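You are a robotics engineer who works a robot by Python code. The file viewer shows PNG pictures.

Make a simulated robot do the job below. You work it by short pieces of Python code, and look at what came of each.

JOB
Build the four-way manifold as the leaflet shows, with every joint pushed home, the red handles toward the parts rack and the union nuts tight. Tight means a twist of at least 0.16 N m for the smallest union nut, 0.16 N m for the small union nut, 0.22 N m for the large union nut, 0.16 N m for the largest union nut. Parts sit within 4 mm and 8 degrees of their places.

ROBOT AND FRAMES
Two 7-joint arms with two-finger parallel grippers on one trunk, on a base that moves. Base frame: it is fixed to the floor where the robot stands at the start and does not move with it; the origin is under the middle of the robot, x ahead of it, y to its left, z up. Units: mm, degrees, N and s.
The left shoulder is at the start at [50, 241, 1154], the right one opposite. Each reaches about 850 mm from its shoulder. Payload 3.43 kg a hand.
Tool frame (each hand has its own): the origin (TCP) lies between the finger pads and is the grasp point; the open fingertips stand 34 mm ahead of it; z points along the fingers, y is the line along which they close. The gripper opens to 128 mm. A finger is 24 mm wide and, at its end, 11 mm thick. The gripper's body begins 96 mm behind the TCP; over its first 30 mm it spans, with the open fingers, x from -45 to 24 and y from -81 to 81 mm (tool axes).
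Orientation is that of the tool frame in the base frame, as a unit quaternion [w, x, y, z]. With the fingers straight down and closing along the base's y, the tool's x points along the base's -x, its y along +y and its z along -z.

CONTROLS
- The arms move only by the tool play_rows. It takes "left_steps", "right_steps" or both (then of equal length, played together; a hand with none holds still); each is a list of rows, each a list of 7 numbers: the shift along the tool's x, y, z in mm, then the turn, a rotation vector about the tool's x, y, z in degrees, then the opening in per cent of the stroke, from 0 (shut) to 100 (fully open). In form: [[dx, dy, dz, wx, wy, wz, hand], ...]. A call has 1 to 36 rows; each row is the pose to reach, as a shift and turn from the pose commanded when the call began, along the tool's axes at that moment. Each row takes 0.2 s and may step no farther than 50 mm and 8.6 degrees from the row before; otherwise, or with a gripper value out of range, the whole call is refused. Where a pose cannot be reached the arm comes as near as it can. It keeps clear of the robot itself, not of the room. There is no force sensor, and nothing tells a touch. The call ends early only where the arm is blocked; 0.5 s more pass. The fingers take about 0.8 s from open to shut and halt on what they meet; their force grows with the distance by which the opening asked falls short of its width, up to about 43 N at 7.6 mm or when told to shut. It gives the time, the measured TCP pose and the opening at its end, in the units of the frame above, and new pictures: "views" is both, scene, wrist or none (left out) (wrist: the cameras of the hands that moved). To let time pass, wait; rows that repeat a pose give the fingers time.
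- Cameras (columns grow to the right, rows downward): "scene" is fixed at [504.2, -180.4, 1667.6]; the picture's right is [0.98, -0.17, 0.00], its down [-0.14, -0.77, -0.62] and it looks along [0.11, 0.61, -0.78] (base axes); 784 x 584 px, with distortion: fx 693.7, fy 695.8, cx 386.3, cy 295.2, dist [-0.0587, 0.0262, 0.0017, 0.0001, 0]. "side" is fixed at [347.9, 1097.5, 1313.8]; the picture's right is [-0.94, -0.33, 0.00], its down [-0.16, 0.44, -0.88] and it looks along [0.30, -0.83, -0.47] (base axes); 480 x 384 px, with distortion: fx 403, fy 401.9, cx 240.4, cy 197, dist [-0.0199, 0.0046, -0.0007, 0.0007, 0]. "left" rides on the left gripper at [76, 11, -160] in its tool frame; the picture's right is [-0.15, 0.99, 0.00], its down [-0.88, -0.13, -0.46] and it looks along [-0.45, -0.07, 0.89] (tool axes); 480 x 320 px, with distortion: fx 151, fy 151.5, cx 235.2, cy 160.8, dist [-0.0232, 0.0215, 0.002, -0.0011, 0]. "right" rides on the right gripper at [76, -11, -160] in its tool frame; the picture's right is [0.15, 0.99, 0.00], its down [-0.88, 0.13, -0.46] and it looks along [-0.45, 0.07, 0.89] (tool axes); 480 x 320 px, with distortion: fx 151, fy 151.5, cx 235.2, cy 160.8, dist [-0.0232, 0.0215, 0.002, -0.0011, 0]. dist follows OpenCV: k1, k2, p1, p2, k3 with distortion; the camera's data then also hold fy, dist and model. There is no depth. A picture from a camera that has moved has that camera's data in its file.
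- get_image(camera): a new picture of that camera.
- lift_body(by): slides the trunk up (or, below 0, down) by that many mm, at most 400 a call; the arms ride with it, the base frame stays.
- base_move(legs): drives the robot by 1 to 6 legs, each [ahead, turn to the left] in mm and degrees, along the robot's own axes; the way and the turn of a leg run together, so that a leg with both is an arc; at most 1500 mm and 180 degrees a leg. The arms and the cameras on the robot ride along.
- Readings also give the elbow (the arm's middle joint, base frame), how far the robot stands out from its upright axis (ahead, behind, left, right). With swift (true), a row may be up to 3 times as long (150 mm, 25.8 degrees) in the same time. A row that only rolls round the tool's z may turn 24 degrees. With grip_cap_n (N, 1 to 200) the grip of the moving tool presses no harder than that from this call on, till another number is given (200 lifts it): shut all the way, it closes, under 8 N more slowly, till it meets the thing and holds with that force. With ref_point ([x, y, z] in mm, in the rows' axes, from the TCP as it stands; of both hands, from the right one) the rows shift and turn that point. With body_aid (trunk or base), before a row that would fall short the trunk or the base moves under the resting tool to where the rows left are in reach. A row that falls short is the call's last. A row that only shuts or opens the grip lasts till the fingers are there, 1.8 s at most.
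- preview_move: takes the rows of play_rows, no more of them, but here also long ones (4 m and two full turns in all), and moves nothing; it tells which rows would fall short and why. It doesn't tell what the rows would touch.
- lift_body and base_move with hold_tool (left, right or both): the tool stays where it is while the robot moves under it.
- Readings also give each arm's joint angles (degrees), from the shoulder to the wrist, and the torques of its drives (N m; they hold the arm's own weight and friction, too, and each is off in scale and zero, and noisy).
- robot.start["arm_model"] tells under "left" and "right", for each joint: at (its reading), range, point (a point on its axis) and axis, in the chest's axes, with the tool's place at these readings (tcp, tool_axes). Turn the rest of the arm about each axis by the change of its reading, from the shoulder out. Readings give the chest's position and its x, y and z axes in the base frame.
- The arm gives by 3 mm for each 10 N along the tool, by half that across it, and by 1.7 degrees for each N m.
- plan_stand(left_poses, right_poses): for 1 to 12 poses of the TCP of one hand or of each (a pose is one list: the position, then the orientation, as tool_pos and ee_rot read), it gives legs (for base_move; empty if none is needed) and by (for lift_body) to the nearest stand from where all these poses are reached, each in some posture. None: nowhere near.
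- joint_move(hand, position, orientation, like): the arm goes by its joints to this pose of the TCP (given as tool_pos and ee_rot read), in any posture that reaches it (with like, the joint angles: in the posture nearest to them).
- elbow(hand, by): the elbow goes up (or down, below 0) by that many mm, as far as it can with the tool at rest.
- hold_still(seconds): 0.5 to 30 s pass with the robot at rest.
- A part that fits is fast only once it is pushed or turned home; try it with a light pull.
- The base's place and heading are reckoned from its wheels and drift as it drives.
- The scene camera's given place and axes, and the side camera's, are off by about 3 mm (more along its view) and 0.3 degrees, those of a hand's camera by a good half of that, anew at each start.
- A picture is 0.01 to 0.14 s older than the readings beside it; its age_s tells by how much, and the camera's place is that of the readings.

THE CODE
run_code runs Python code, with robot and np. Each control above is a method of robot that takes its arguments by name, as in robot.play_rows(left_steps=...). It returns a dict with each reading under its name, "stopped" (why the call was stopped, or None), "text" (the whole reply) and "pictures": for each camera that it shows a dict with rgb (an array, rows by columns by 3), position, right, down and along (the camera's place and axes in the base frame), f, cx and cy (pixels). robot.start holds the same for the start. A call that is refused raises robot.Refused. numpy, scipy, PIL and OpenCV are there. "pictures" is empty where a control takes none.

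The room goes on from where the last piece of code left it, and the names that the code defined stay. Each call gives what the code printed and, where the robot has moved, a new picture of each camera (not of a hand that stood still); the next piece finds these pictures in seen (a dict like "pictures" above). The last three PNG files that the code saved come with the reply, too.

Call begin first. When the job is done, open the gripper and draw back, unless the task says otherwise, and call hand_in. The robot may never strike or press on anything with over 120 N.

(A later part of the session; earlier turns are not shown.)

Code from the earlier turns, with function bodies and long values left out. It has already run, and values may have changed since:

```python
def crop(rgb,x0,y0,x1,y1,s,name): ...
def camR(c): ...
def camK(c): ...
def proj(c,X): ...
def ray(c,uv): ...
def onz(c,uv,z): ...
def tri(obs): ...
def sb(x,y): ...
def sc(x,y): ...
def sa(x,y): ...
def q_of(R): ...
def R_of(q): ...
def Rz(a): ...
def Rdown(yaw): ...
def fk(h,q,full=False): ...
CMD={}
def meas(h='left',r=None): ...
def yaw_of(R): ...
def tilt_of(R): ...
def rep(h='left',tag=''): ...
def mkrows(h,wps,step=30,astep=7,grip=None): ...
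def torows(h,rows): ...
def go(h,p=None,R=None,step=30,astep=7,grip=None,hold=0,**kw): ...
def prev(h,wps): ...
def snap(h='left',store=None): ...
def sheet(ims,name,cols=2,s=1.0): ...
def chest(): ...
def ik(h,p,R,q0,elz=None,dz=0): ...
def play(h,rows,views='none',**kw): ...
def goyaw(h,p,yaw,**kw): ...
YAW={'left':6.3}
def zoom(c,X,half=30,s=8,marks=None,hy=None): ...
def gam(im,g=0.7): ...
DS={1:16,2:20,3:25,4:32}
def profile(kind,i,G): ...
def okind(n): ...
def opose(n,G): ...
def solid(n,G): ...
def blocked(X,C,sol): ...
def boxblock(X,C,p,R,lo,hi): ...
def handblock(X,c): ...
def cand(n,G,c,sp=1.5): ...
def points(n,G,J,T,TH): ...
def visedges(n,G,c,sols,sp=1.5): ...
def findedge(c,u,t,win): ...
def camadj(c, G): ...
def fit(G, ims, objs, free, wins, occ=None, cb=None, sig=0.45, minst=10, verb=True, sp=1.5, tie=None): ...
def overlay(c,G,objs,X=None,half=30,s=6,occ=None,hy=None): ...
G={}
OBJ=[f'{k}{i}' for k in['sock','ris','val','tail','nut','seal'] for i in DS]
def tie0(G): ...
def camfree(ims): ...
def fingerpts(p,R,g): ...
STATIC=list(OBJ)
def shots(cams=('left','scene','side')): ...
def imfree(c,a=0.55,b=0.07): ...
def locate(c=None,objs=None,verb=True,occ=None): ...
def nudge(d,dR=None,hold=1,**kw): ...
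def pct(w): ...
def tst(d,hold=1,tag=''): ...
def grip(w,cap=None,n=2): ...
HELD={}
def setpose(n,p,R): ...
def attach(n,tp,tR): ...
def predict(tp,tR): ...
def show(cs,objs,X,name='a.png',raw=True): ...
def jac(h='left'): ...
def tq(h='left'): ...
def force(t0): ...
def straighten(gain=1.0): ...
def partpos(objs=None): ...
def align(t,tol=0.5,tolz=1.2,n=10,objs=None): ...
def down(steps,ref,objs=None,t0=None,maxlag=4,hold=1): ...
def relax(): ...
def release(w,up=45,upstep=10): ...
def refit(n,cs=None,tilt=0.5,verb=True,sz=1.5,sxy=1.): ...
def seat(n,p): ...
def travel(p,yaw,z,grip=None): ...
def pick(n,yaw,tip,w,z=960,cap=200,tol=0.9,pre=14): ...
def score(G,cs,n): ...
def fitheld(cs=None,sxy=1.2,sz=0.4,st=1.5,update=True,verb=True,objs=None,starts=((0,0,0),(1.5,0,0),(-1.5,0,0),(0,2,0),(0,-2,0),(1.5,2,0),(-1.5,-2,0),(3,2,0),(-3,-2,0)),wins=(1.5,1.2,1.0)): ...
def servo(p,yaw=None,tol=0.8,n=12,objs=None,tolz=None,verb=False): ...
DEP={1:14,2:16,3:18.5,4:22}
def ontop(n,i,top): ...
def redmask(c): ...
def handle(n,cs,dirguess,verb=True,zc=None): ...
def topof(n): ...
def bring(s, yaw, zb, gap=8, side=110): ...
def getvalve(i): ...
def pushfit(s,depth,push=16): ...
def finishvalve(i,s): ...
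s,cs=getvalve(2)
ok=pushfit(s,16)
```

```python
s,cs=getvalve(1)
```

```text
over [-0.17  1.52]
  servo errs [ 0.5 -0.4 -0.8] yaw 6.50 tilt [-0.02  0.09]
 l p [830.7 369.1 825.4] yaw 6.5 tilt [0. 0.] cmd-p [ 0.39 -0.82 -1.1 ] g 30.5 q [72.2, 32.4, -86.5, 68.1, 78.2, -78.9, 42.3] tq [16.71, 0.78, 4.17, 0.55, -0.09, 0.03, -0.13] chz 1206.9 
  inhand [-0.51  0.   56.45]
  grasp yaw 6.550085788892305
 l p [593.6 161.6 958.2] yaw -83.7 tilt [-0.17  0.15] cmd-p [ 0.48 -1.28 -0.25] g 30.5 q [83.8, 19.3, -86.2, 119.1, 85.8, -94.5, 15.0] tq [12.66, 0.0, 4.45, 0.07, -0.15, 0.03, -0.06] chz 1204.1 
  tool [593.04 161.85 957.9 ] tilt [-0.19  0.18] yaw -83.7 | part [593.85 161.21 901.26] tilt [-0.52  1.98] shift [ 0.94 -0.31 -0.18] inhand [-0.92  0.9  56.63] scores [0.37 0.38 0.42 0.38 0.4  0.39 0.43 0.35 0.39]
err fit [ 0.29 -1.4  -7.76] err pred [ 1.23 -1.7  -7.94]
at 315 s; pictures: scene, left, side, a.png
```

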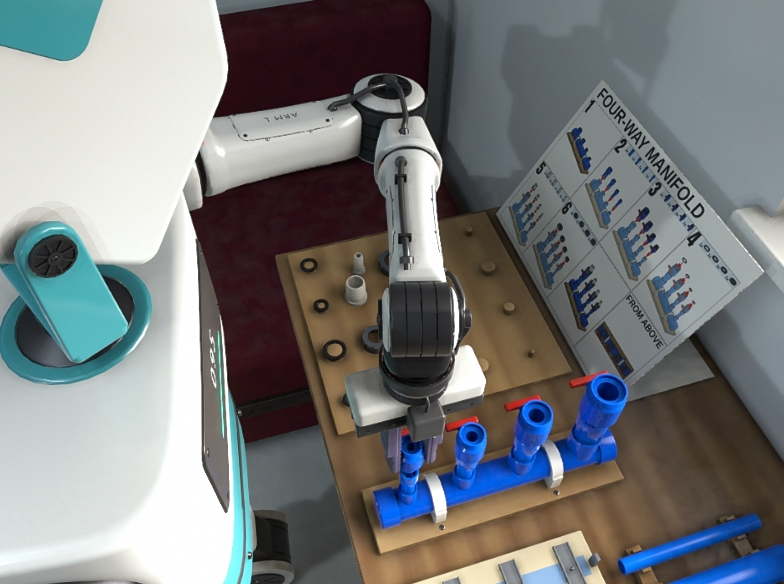

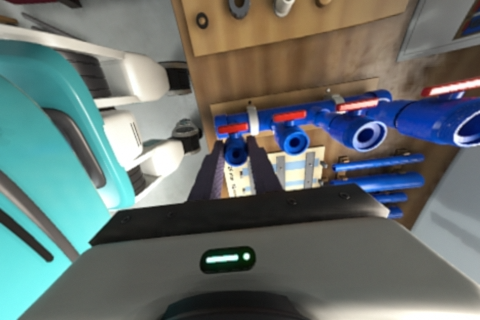

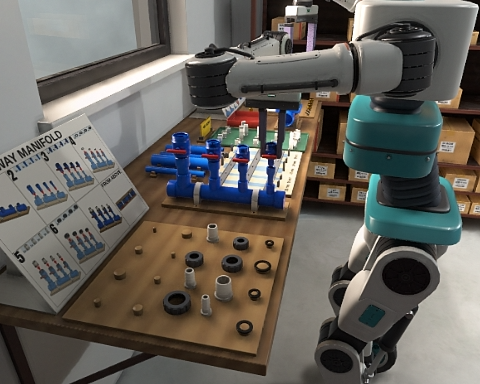

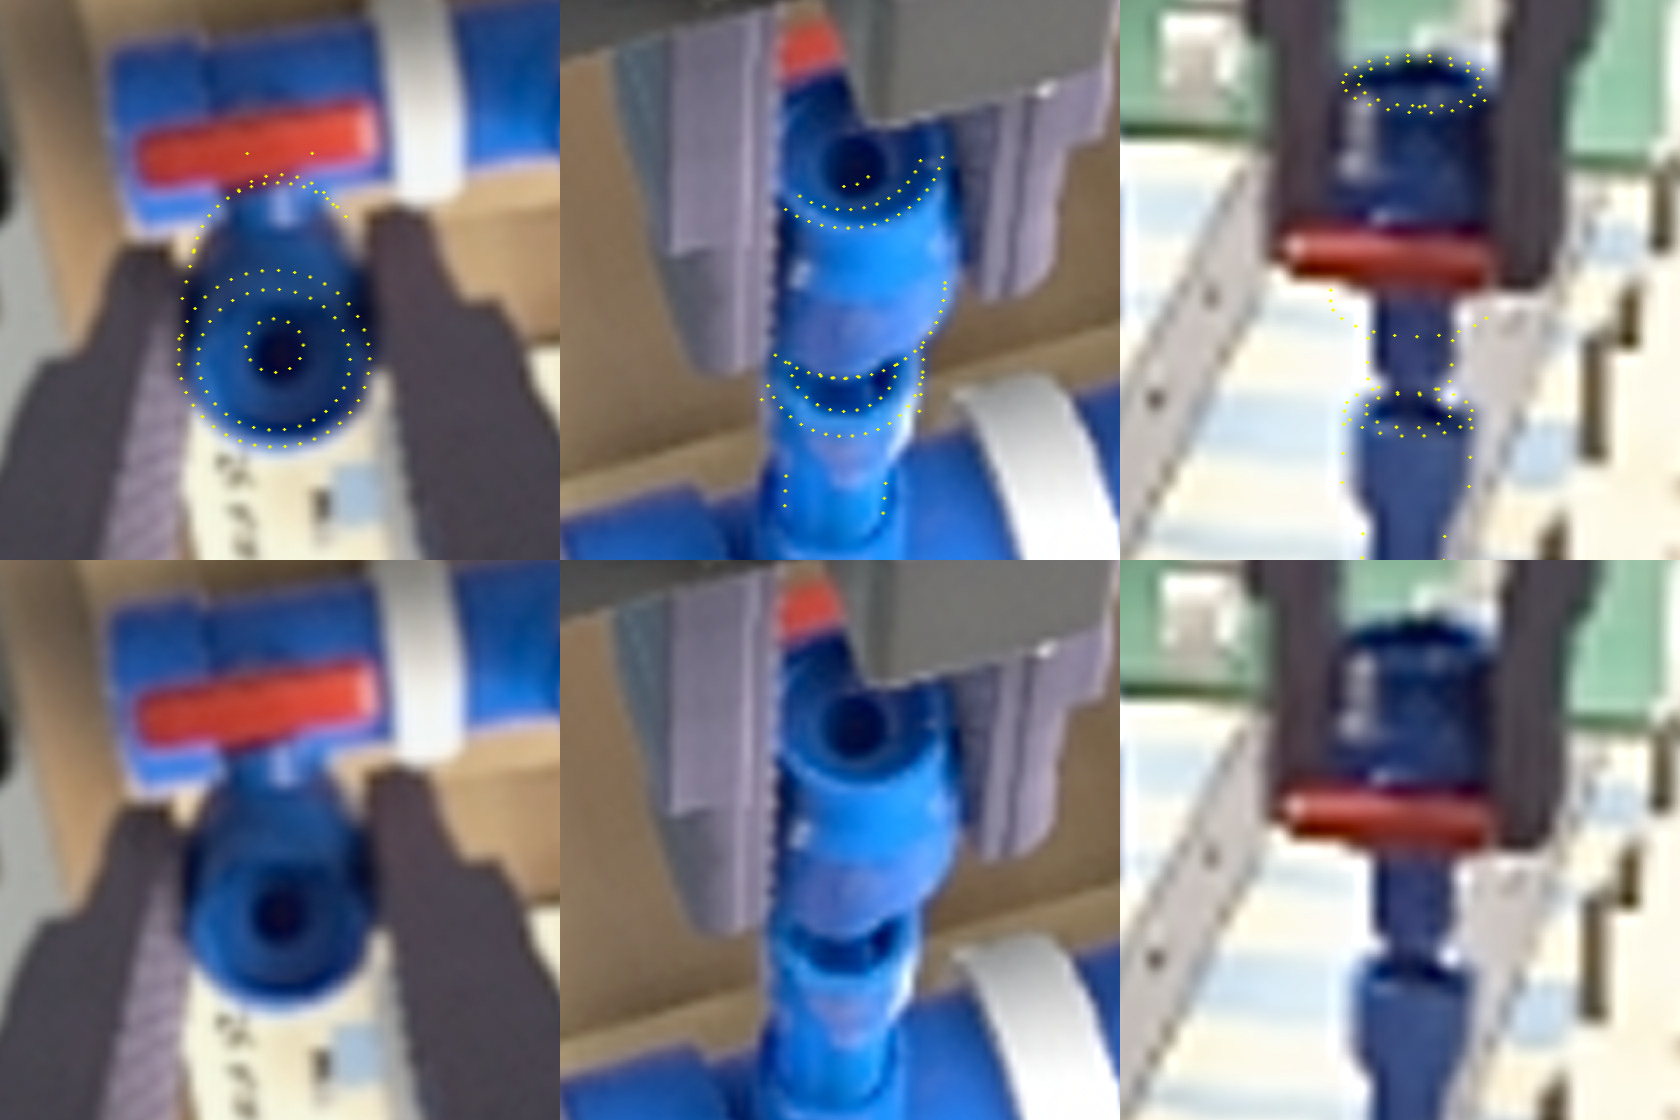

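```python
HELD['p'][1]=0.2
ok=pushfit(s,14)
if ok: finishvalve(1,s)
```

```text
align errs [ 0.8 -0.1 -7.4] [-0.3 -0.4  1. ]
  part-ref [-0.8  -0.14 -0.91] lag [-1.46 -0.24  1.19] read lag [-0.92 -0.48  2.04] F [ 0.  3. -3.] tilt [-0.07  0.12] g 30.5
  part-ref [-0.08 -1.3  -1.46] lag [-0.59 -1.22  3.63] read lag [-0.72 -0.98  3.24] F [ 1.  3. -3.] tilt [-0.23 -0.06] g 30.5
NOT ENTERED
at 318 s; pictures: scene, left, side
```

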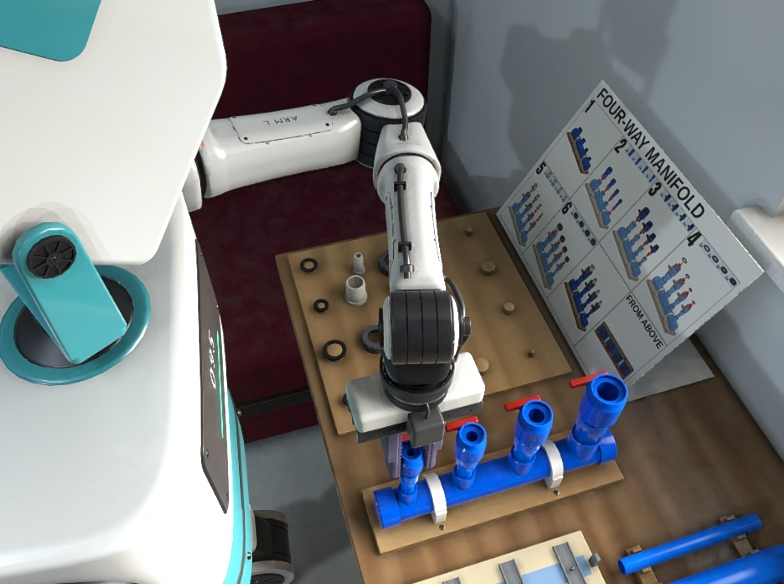

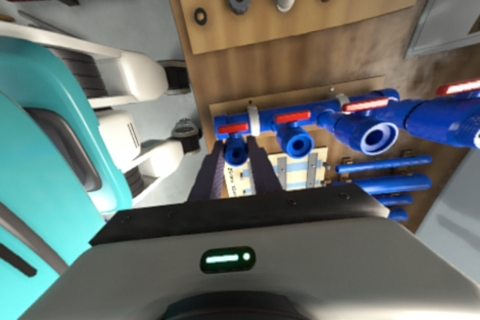

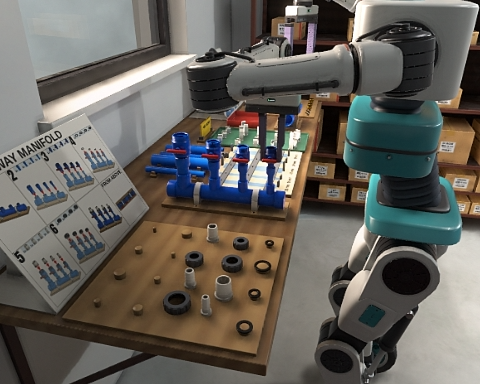

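```python
T0=np.array([12.7,0.0,4.45,0.07,-0.15,0.03,-0.06])
nudge([0,-0.7,0])
p,lag=down([2,2,2],s,t0=T0,maxlag=7)
p,Ro,a,R,cs=fitheld(update=False,sz=1.0,starts=((0,0,0),)); print(p-s); show(cs,['val1','ris1'],s+[0,0,15])
```

```text
part-ref [-0.38  0.21 -3.77] lag [-1.1   0.6   3.33] read lag [-0.52 -0.08  2.64] F [ 1. -1. -7.] tilt [-0.02  0.34] g 30.5
  part-ref [-0.37 -1.17 -7.5 ] lag [-1.04 -0.68  1.6 ] read lag [-0.92 -0.78  2.64] F [ 1. -1. -4.] tilt [-0.07  0.23] g 30.5
  part-ref [-0.47 -1.24 -7.84] lag [-1.13 -0.75  3.26] read lag [-0.92 -0.88  4.14] F [ 2. -3. -9.] tilt [-0.08  0.23] g 30.5
  tool [593.51 158.83 942.13] tilt [-0.09  0.23] yaw -83.8 | part [593.62 159.09 886.24] tilt [ 0.31 -0.02] shift [-0.05  0.52  0.57] inhand [ 0.01  0.21 55.89] scores [0.34]
[-0.52 -0.72 -7.26]
at 320 s; pictures: scene, left, side, a.png
```

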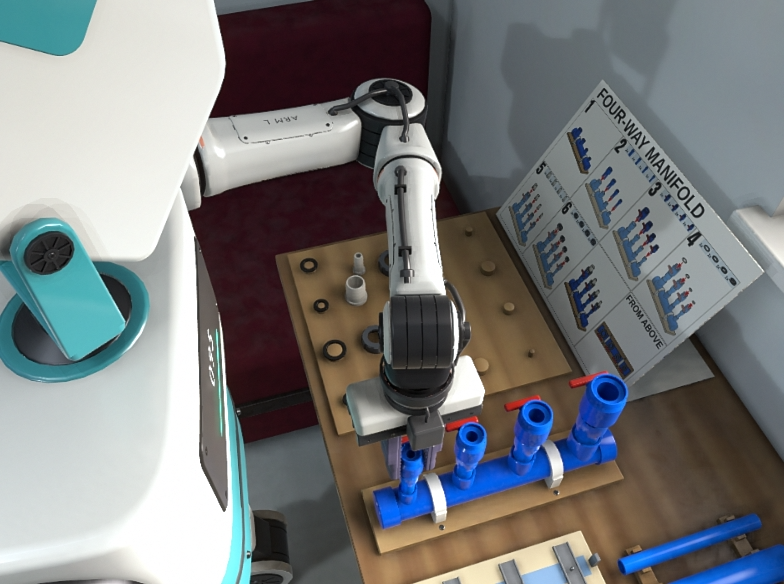

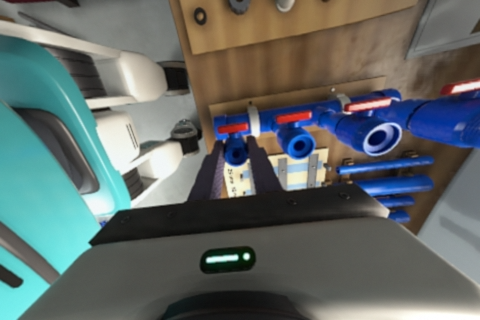

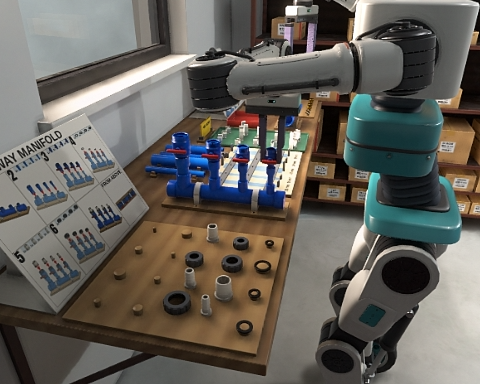

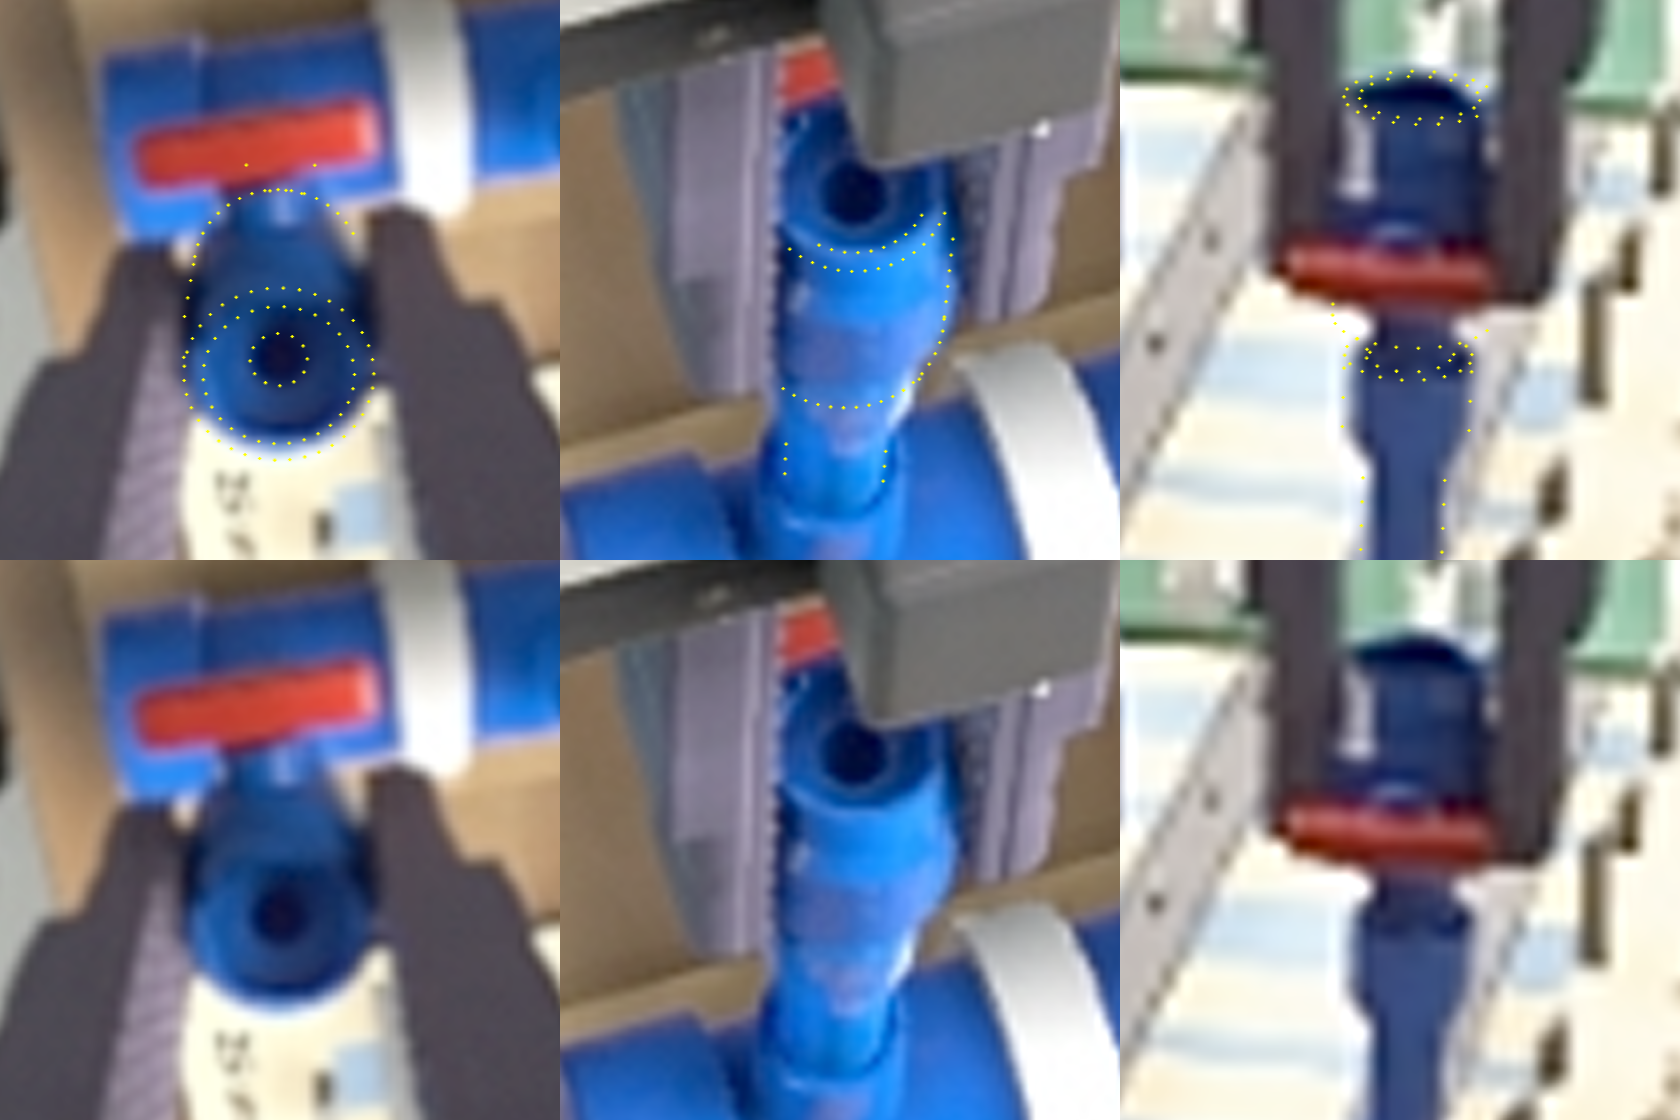

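```python
p,lag=down([3]*8,s,t0=T0,maxlag=13.5); zh=p[2]
if p[2]-s[2]<-12.5:
    p,lag=down([-lag[2],-4.5],s,t0=T0,maxlag=30,hold=2); relax()
    if p[2]-zh<1.2: finishvalve(1,s)
```

```text
part-ref [-1.64  0.01 -8.19] lag [-2.25  0.27  5.91] read lag [-1.42 -0.58  6.54] F [  2.  -4. -16.] tilt [-0.13  0.47] g 30.5
  part-ref [  0.52  -1.28 -11.97] lag [-0.17 -0.81  5.13] read lag [-0.02 -0.38  6.54] F [  2.  -2. -16.] tilt [-0.05  0.25] g 30.5
  part-ref [ -0.2    0.46 -11.91] lag [-0.82  0.83  8.19] read lag [-0.52  0.02  8.24] F [  2.  -1. -18.] tilt [-0.12  0.36] g 30.5
  part-ref [ -0.14   0.34 -11.99] lag [-0.87  0.8  11.11] read lag [-0.62  0.02 11.24] F [  3.  -2. -24.] tilt [-0.    0.26] g 30.5
  part-ref [ -0.63  -0.66 -12.71] lag [-1.61 -0.24 13.39] read lag [-0.82  0.02 14.14] F [  1.  -2. -29.] tilt [0.25 0.3 ] g 30.5
  part-ref [ -0.72  -0.87 -12.83] lag [-1.71 -0.28 16.27] read lag [-0.92  0.02 17.04] F [  2.  -4. -38.] tilt [0.26 0.13] g 30.5
  part-ref [ -0.9    0.01 -12.31] lag [-1.6   0.68  0.53] read lag [-0.62  0.32  0.88] F [ 2.  2. -0.] tilt [-0.05  0.04] g 30.5
  part-ref [  1.32  -0.02 -13.24] lag [ 0.83  0.96 -4.91] read lag [-0.42  0.42 -3.52] F [ 0.  4. 12.] tilt [-0.25 -0.27] g 30.5
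  refit val1 [594.27 160.31 880.57] tilt [ 0.26 -0.33] top [594.53 159.98 938.71] sd [0.16 0.21 0.15 0.17 0.22]
val1 handle centre [-3.87 27.11 33.81] dir 98.1 median bar normal 90.2 [('p294', 97.7, 32), ('p296', 82.7, 29)]
at 329 s; pictures: scene, left, side, a.png
```

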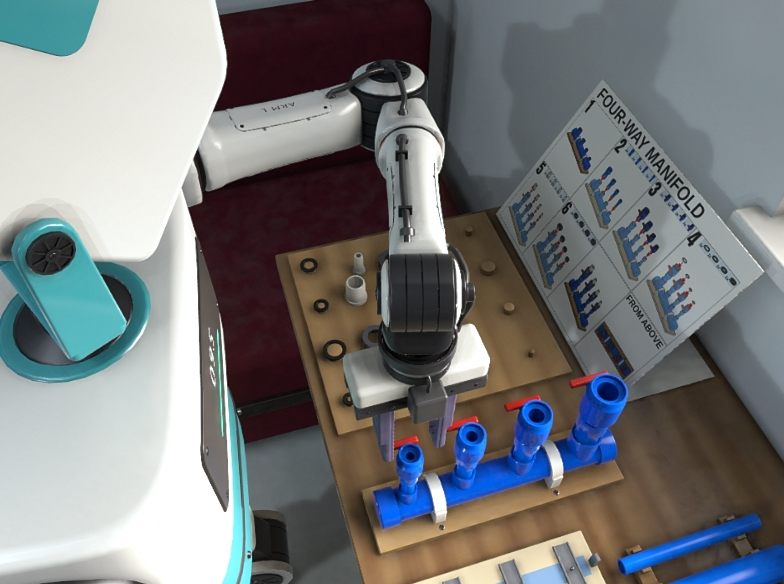

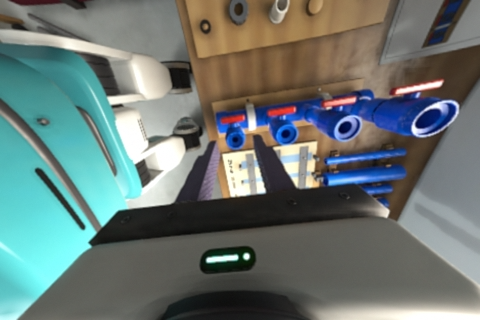

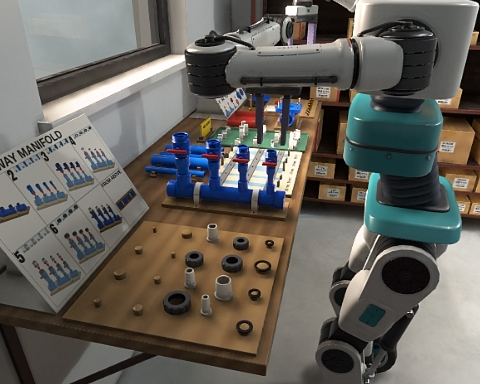

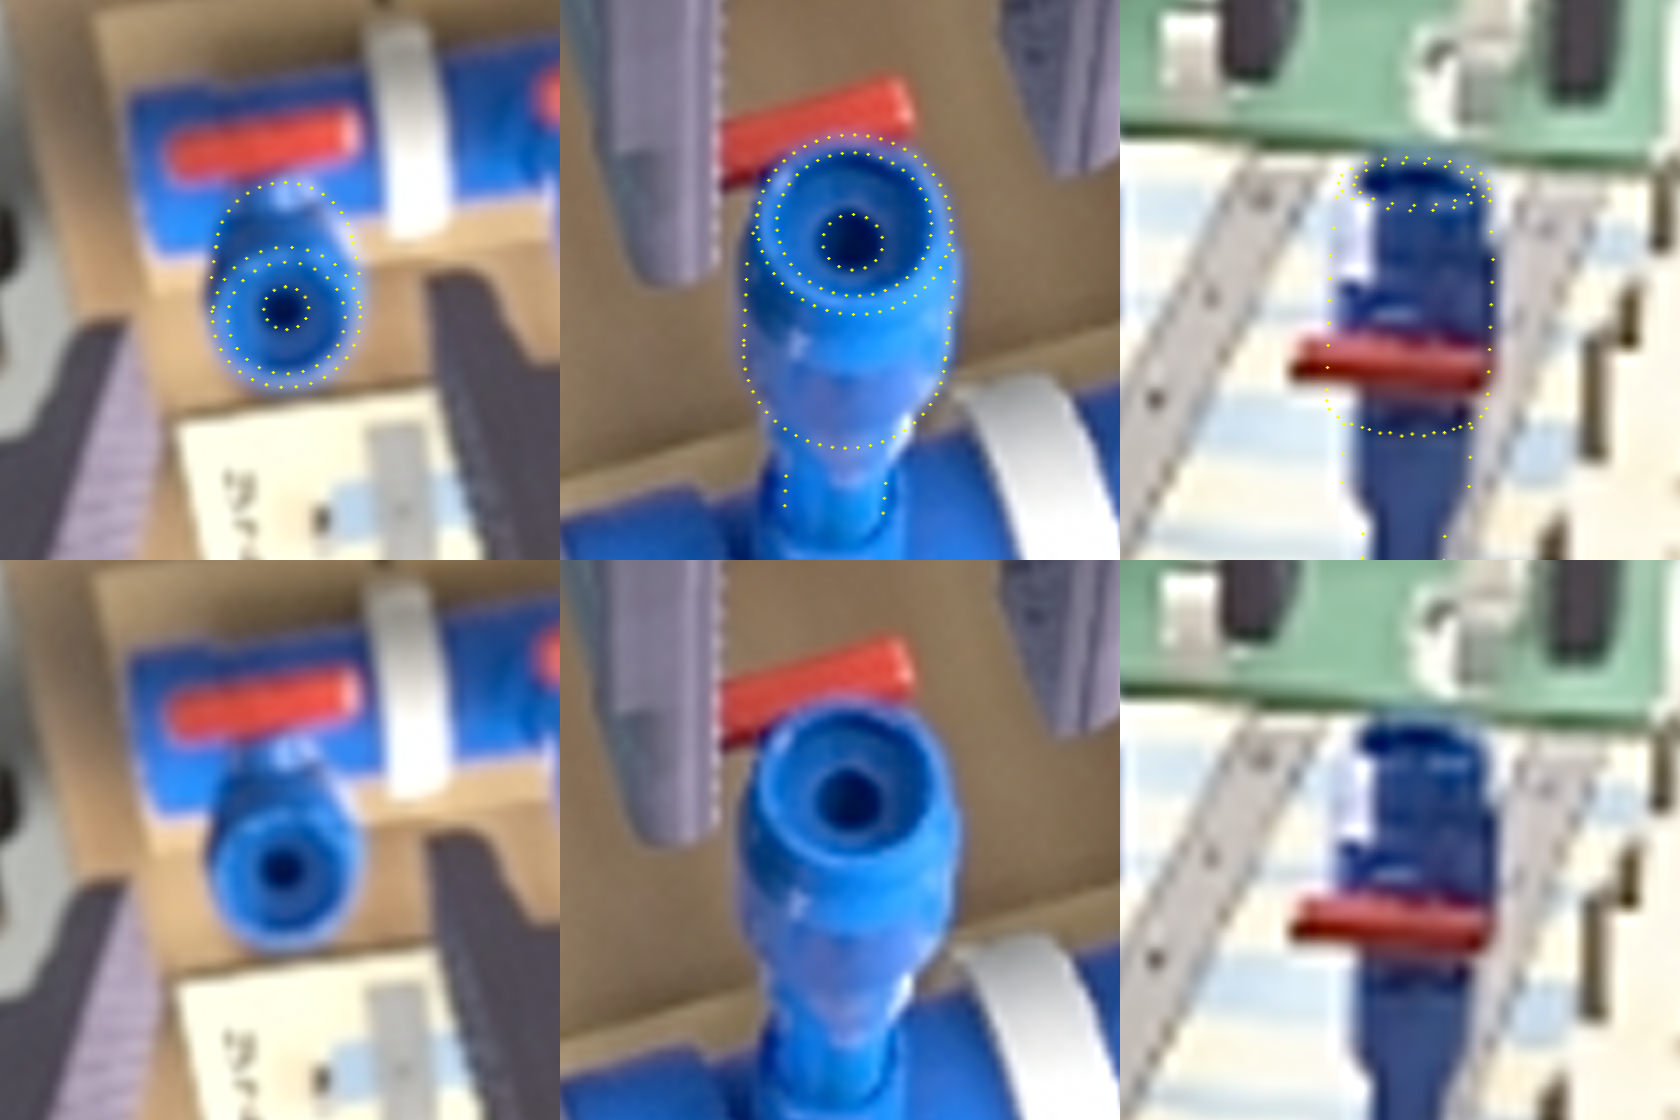

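```python
t=topof('val1'); print(t); rep()
go('left',t+[0,0,34+6],Rdown(-83.5),grip=pct(18),step=5,hold=2)
T0=tq()
for k in range(7):
    nudge([0,0,-1.5]); a,R,c=locate(verb=False); lag=a-CMD['left'][0]
    print('tip above top vis %.2f read %.2f cmd %.2f'%(a[2]-34-t[2],meas()[0][2]-34-t[2],CMD['left'][0][2]-34-t[2]),a[:2]-t[:2],np.round(force(T0)))
    if lag[2]>3.5: break
cs=shots(); a,R,_=locate(cs[0],verb=False)
sheet([zoom({**camadj(x,G),'rgb':gam(x['rgb'])},t+[0,0,8],h,s_,[fingerpts(a,R,18)]) for x,h,s_ in zip(cs,(35,35,20),(8,8,14))],'a.png',3)
nudge([0,0,25],step=10)
```

```text
[594.14 159.81 938.71]
 l p [594.8 160.3 993.3] yaw -83.5 tilt [ 0.09 -0.08] cmd-p [-0.6 -0.3 -0.2] g 47.3 q [86.7, 19.1, -82.5, 119.1, 90.2, -97.1, 15.7] tq [12.33, -0.58, 4.2, -1.04, -0.08, 0.07, -0.12] chz 1208.1 
tip above top vis 4.80 read 5.19 cmd 4.50 [-0.23  0.17] [ 0.  1. -3.]
tip above top vis 2.31 read 2.79 cmd 3.00 [0.56 1.63] [ 1.  2. -1.]
tip above top vis 2.05 read 1.89 cmd 1.50 [1.81 1.36] [ 0.  2. -1.]
tip above top vis 1.00 read 1.69 cmd 0.00 [0.48 0.97] [-0.  2. -2.]
tip above top vis 1.06 read 1.69 cmd -1.50 [0.39 0.89] [ 0.  1. -4.]
tip above top vis 0.79 read 1.49 cmd -3.00 [0.3  0.71] [ 1.  0. -9.]
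at 334 s; pictures: scene, left, side, a.png
```

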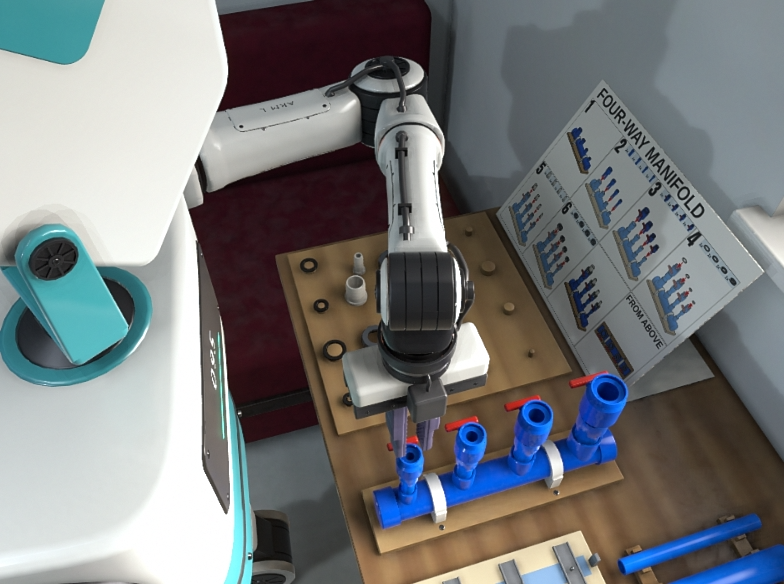

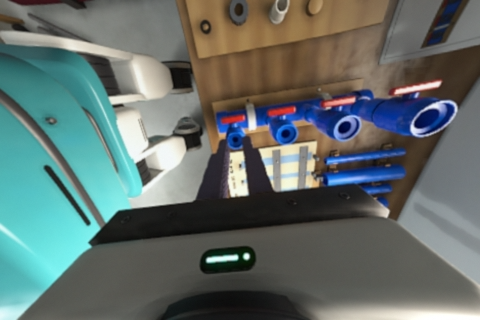

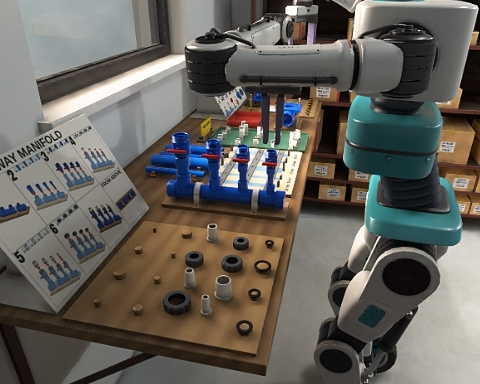

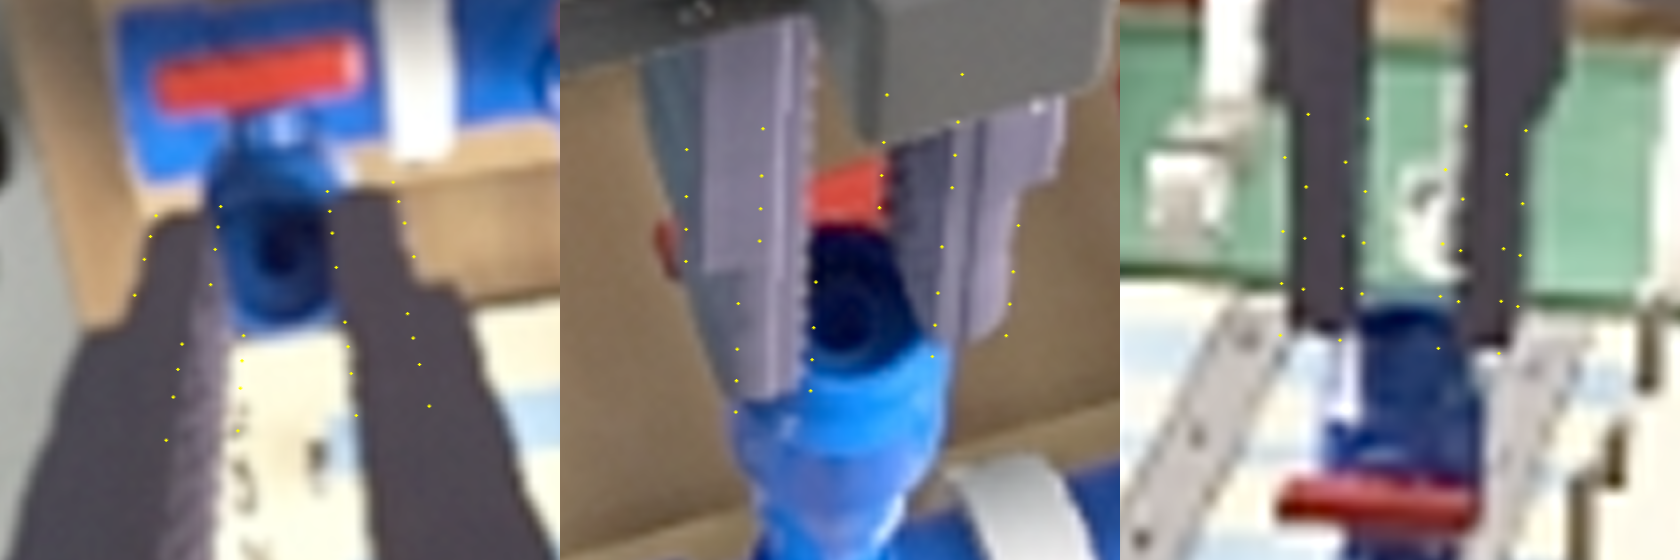

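```python
_profile0=profile
def profile(kind,i,G):
    if kind!='val': return _profile0(kind,i,G)
    g=lambda k:G[f'{kind}{i}:{k}']; H=g('H')
    v=[(g('rh'),0),(g('r'),0),(g('r'),g('s')),(g('rb')-4.5,g('s')),(g('rb'),g('s')+6),(g('rb'),H-g('t')),(g('rb')-1.,H-g('t')),(g('rb')-1.,H-5),(g('rt'),H),(g('ri'),H),(g('ri'),H-g('dep')),(g('rh'),H-g('dep'))]
    return np.array(v,float),[8,9,11],[4]
SV2=[]
YAW['left']=-83.5
go('left',grip=pct(70)); 
for i,yw,h in [(1,-83.5,38),(2,-83.5,38),(3,-83.5,38),(4,-83.5,38),(4,6.5,38),(3,6.5,38),(2,6.5,38),(1,6.5,38)]:
    t=topof(f'val{i}'); travel(t,yw,1015,grip=pct(70)); go('left',t+[0,0,h+2],hold=1); SV2+=shots(['left'])
travel([620,330,0],-83.5,1015); go('left',[560,420,900],hold=1); S1,D1=shots(['scene','side']); del S1['tp'],D1['tp']
fr={}
for c in SV2: fr.update(imfree(c))
for i in DS:
    n=f'val{i}'; d2=DS[i]/2
    for k,v,sg in [('rb',d2+7.6,1),('rt',d2+5.5,.7),('ri',d2+3.1,.7),('dep',6,1),('rh',d2-3.6,.7)]: G[f'{n}:{k}']=v; fr[f'{n}:{k}']=(v,sg)
    for k in'xyz': fr[f'{n}.{k}']=(G[f'{n}.{k}'],.7)
OB2=[o for o in OBJ if okind(o)[0] not in('sock',)]
sd,obs=fit(G,SV2+[S1,D1],OB2,fr,[1.5,1.2,1.2,1,1],occ=OBJ,sp=1.5)
for i in DS:
    n=f'val{i}'; print(n,topof(n),topof(n)[:2]-opose(f'sock{i}',G)[0][:2],{k.split(':')[1]:round(float(v),1) for k,v in G.items() if k.startswith(n+':')})
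for c in SV2: print(np.array([G[f"im{c['id']}#{k}"] for k in range(6)]))
sheet([overlay(S1,G,[f'val{i}'],topof(f'val{i}'),25,8,OBJ) for i in DS]+[overlay(SV2[i-1],G,[f'val{i}'],topof(f'val{i}'),25,8,OBJ) for i in DS]+[overlay(SV2[8-i],G,[f'val{i}'],topof(f'val{i}'),25,8,OBJ) for i in DS],'a.png',4)
```

```text
win 1.5 n 6782 mad 0.29 step 0.24
win 1.2 n 6663 mad 0.24 step 0.13
win 1.2 n 6639 mad 0.22 step 0.14
win 1 n 6496 mad 0.21 step 0.08
win 1 n 6501 mad 0.21 step 0.02
val1 [594.27 159.91 938.81] [0.13 0.1 ] {'H': 58.1, 'r': 7.8, 's': 14.8, 'rb': 15.4, 't': 12.1, 'rt2': 14.6, 'rt': 13.7, 'ri': 11.0, 'dep': 5.7, 'rh': 4.3}
val2 [668.7  168.62 944.92] [0.28 0.3 ] {'H': 64.2, 'r': 9.8, 's': 16.1, 'rb': 17.6, 't': 11.7, 'rt2': 17.1, 'rt': 15.7, 'ri': 13.0, 'dep': 5.9, 'rh': 6.4}
val3 [748.06 177.5  952.25] [0.26 0.09] {'H': 71.7, 'r': 12.3, 's': 21.8, 'rb': 20.1, 't': 12.0, 'rt2': 19.3, 'rt': 18.2, 'ri': 15.6, 'dep': 6.1, 'rh': 8.9}
val4 [838.06 187.68 962.92] [ 0.97 -0.05] {'H': 82.6, 'r': 15.8, 's': 23.9, 'rb': 23.7, 't': 11.9, 'rt2': 24.0, 'rt': 21.7, 'ri': 18.9, 'dep': 6.2, 'rh': 12.4}
[-0.71 -0.57 -0.34 -0.04  0.07 -0.  ]
[ 0.31  1.26  0.26  0.04 -0.03  0.02]
[ 0.45  0.61 -0.27  0.02  0.03  0.01]
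[-0.14  0.55 -0.15  0.08  0.04 -0.03]
[ 0.09  1.06 -0.34  0.04  0.05  0.02]
[-0.47  0.52 -0.64  0.02 -0.01  0.01]
[-0.44 -1.14  0.35 -0.01 -0.02 -0.03]
[-0.15 -1.05 -0.03  0.01  0.07 -0.03]
at 361 s; pictures: scene, left, side, a.png
```

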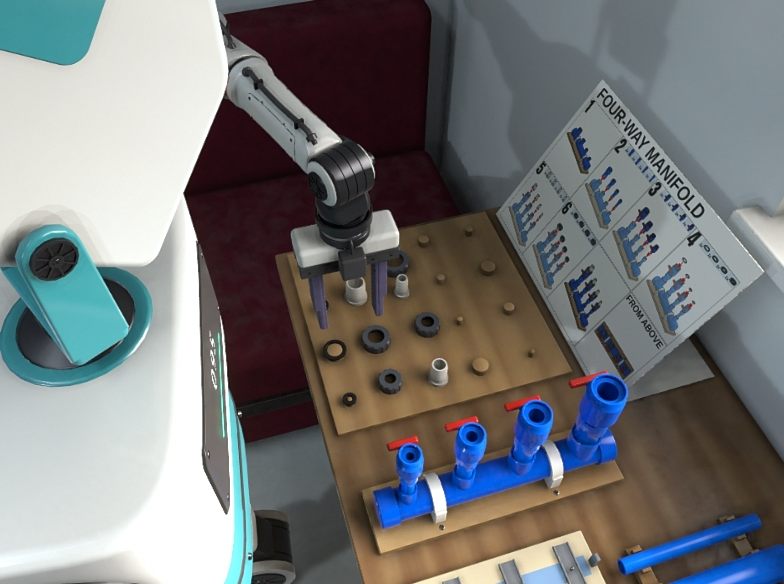

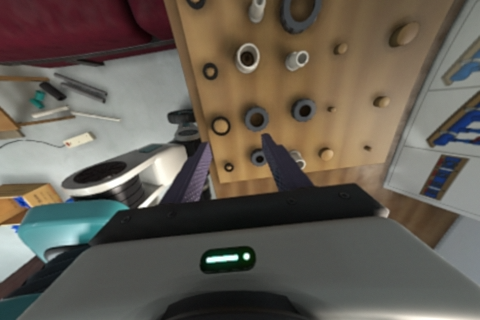

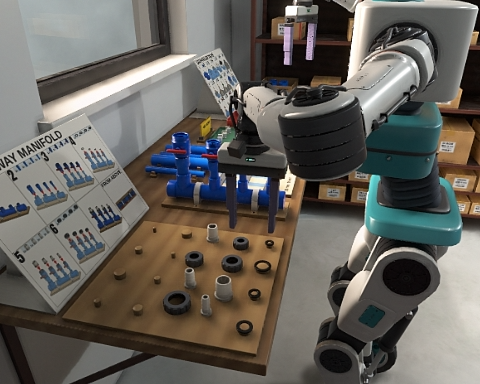

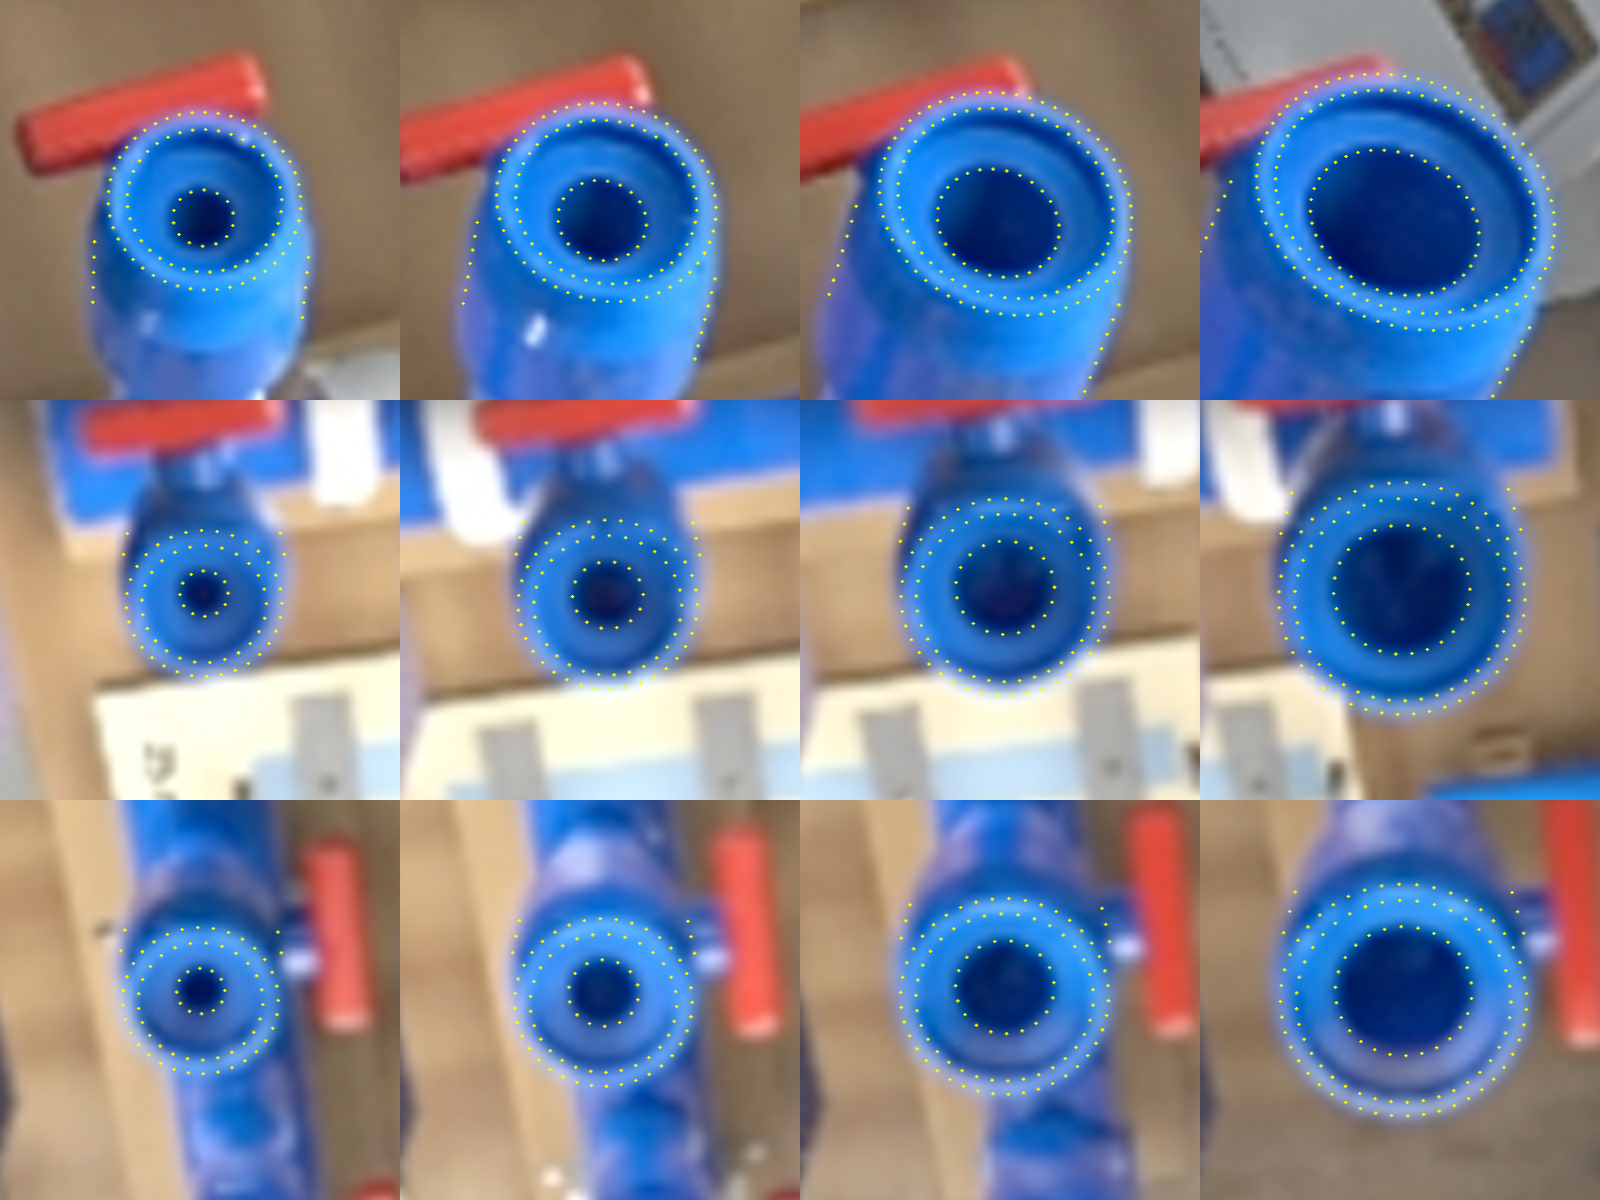

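```python
STATIC=[o for o in STATIC if okind(o)[0]!='sock']
def pickseal(i,yaw=-83.5,zt=810.3,z=None):
    n=f'seal{i}'; p=opose(n,G)[0]; w=2*G[n+':ro']+12
    travel(p,yaw,z or CMD['left'][0][2],grip=pct(w)); go('left',[p[0],p[1],zt+14],Rdown(yaw),step=30,hold=1)
    a,R,c=locate(verb=False); print('  over',a-[p[0],p[1],zt+14]); assert np.hypot(*(a[:2]-p[:2]))<3.5
    go('left',[p[0],p[1],zt],step=7,hold=1)
    a,R,c=servo([p[0],p[1],zt],tol=0.8,tolz=0.6,n=16); rep()
    cs0=shots()
    grip(0,cap=10,n=4); rep()
    cs=shots(); a,R,c=locate(cs[0],objs=[o for o in STATIC if o!=n],verb=False); attach(n,a,R); HELD['p'][1]=0.; HELD['gz']=HELD['p'][2]; print('  inhand',HELD['p'])
    hs={'left':(28,10),'scene':(28,10),'side':(20,14)}
    sheet([zoom({**camadj(x,G),'rgb':gam(x['rgb'])},p,*hs[x['cam']]) for x in cs0+cs],'a.png',3)
pickseal(4)
```

```text
over [ 1.16 -1.13  0.13]
  servo errs [-1.  -1.  -1.3] [ 0.7 -1.   0.6] [ 1.5 -1.1 -0.6] [1.  1.  0.1] [-1.1 -1.7 -0. ] [-1.2 -0.4  0.3] [-1.  -0.3  0.4] yaw -83.60 tilt [0.   0.23]
 l p [533.1 424.2 810.9] yaw -83.5 tilt [-0.01  0.16] cmd-p [-1.03 -0.64 -0.84] g 48.8 q [53.0, 76.3, -90.4, 135.5, 56.7, -72.0, -19.5] tq [5.83, 4.03, 2.98, 2.43, -0.07, 0.04, -0.09] chz 1206.2 
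 l p [533.1 424.2 810.9] yaw -83.5 tilt [-0.01  0.16] cmd-p [-1.03 -0.64 -0.84] g 36.3 q [53.0, 76.3, -90.4, 135.5, 56.7, -72.0, -19.5] tq [6.15, 4.51, 2.6, 2.46, -0.1, 0.01, -0.11] chz 1206.2 
  inhand [-0.13  0.   32.13]
at 370 s; pictures: scene, left, side, a.png
```

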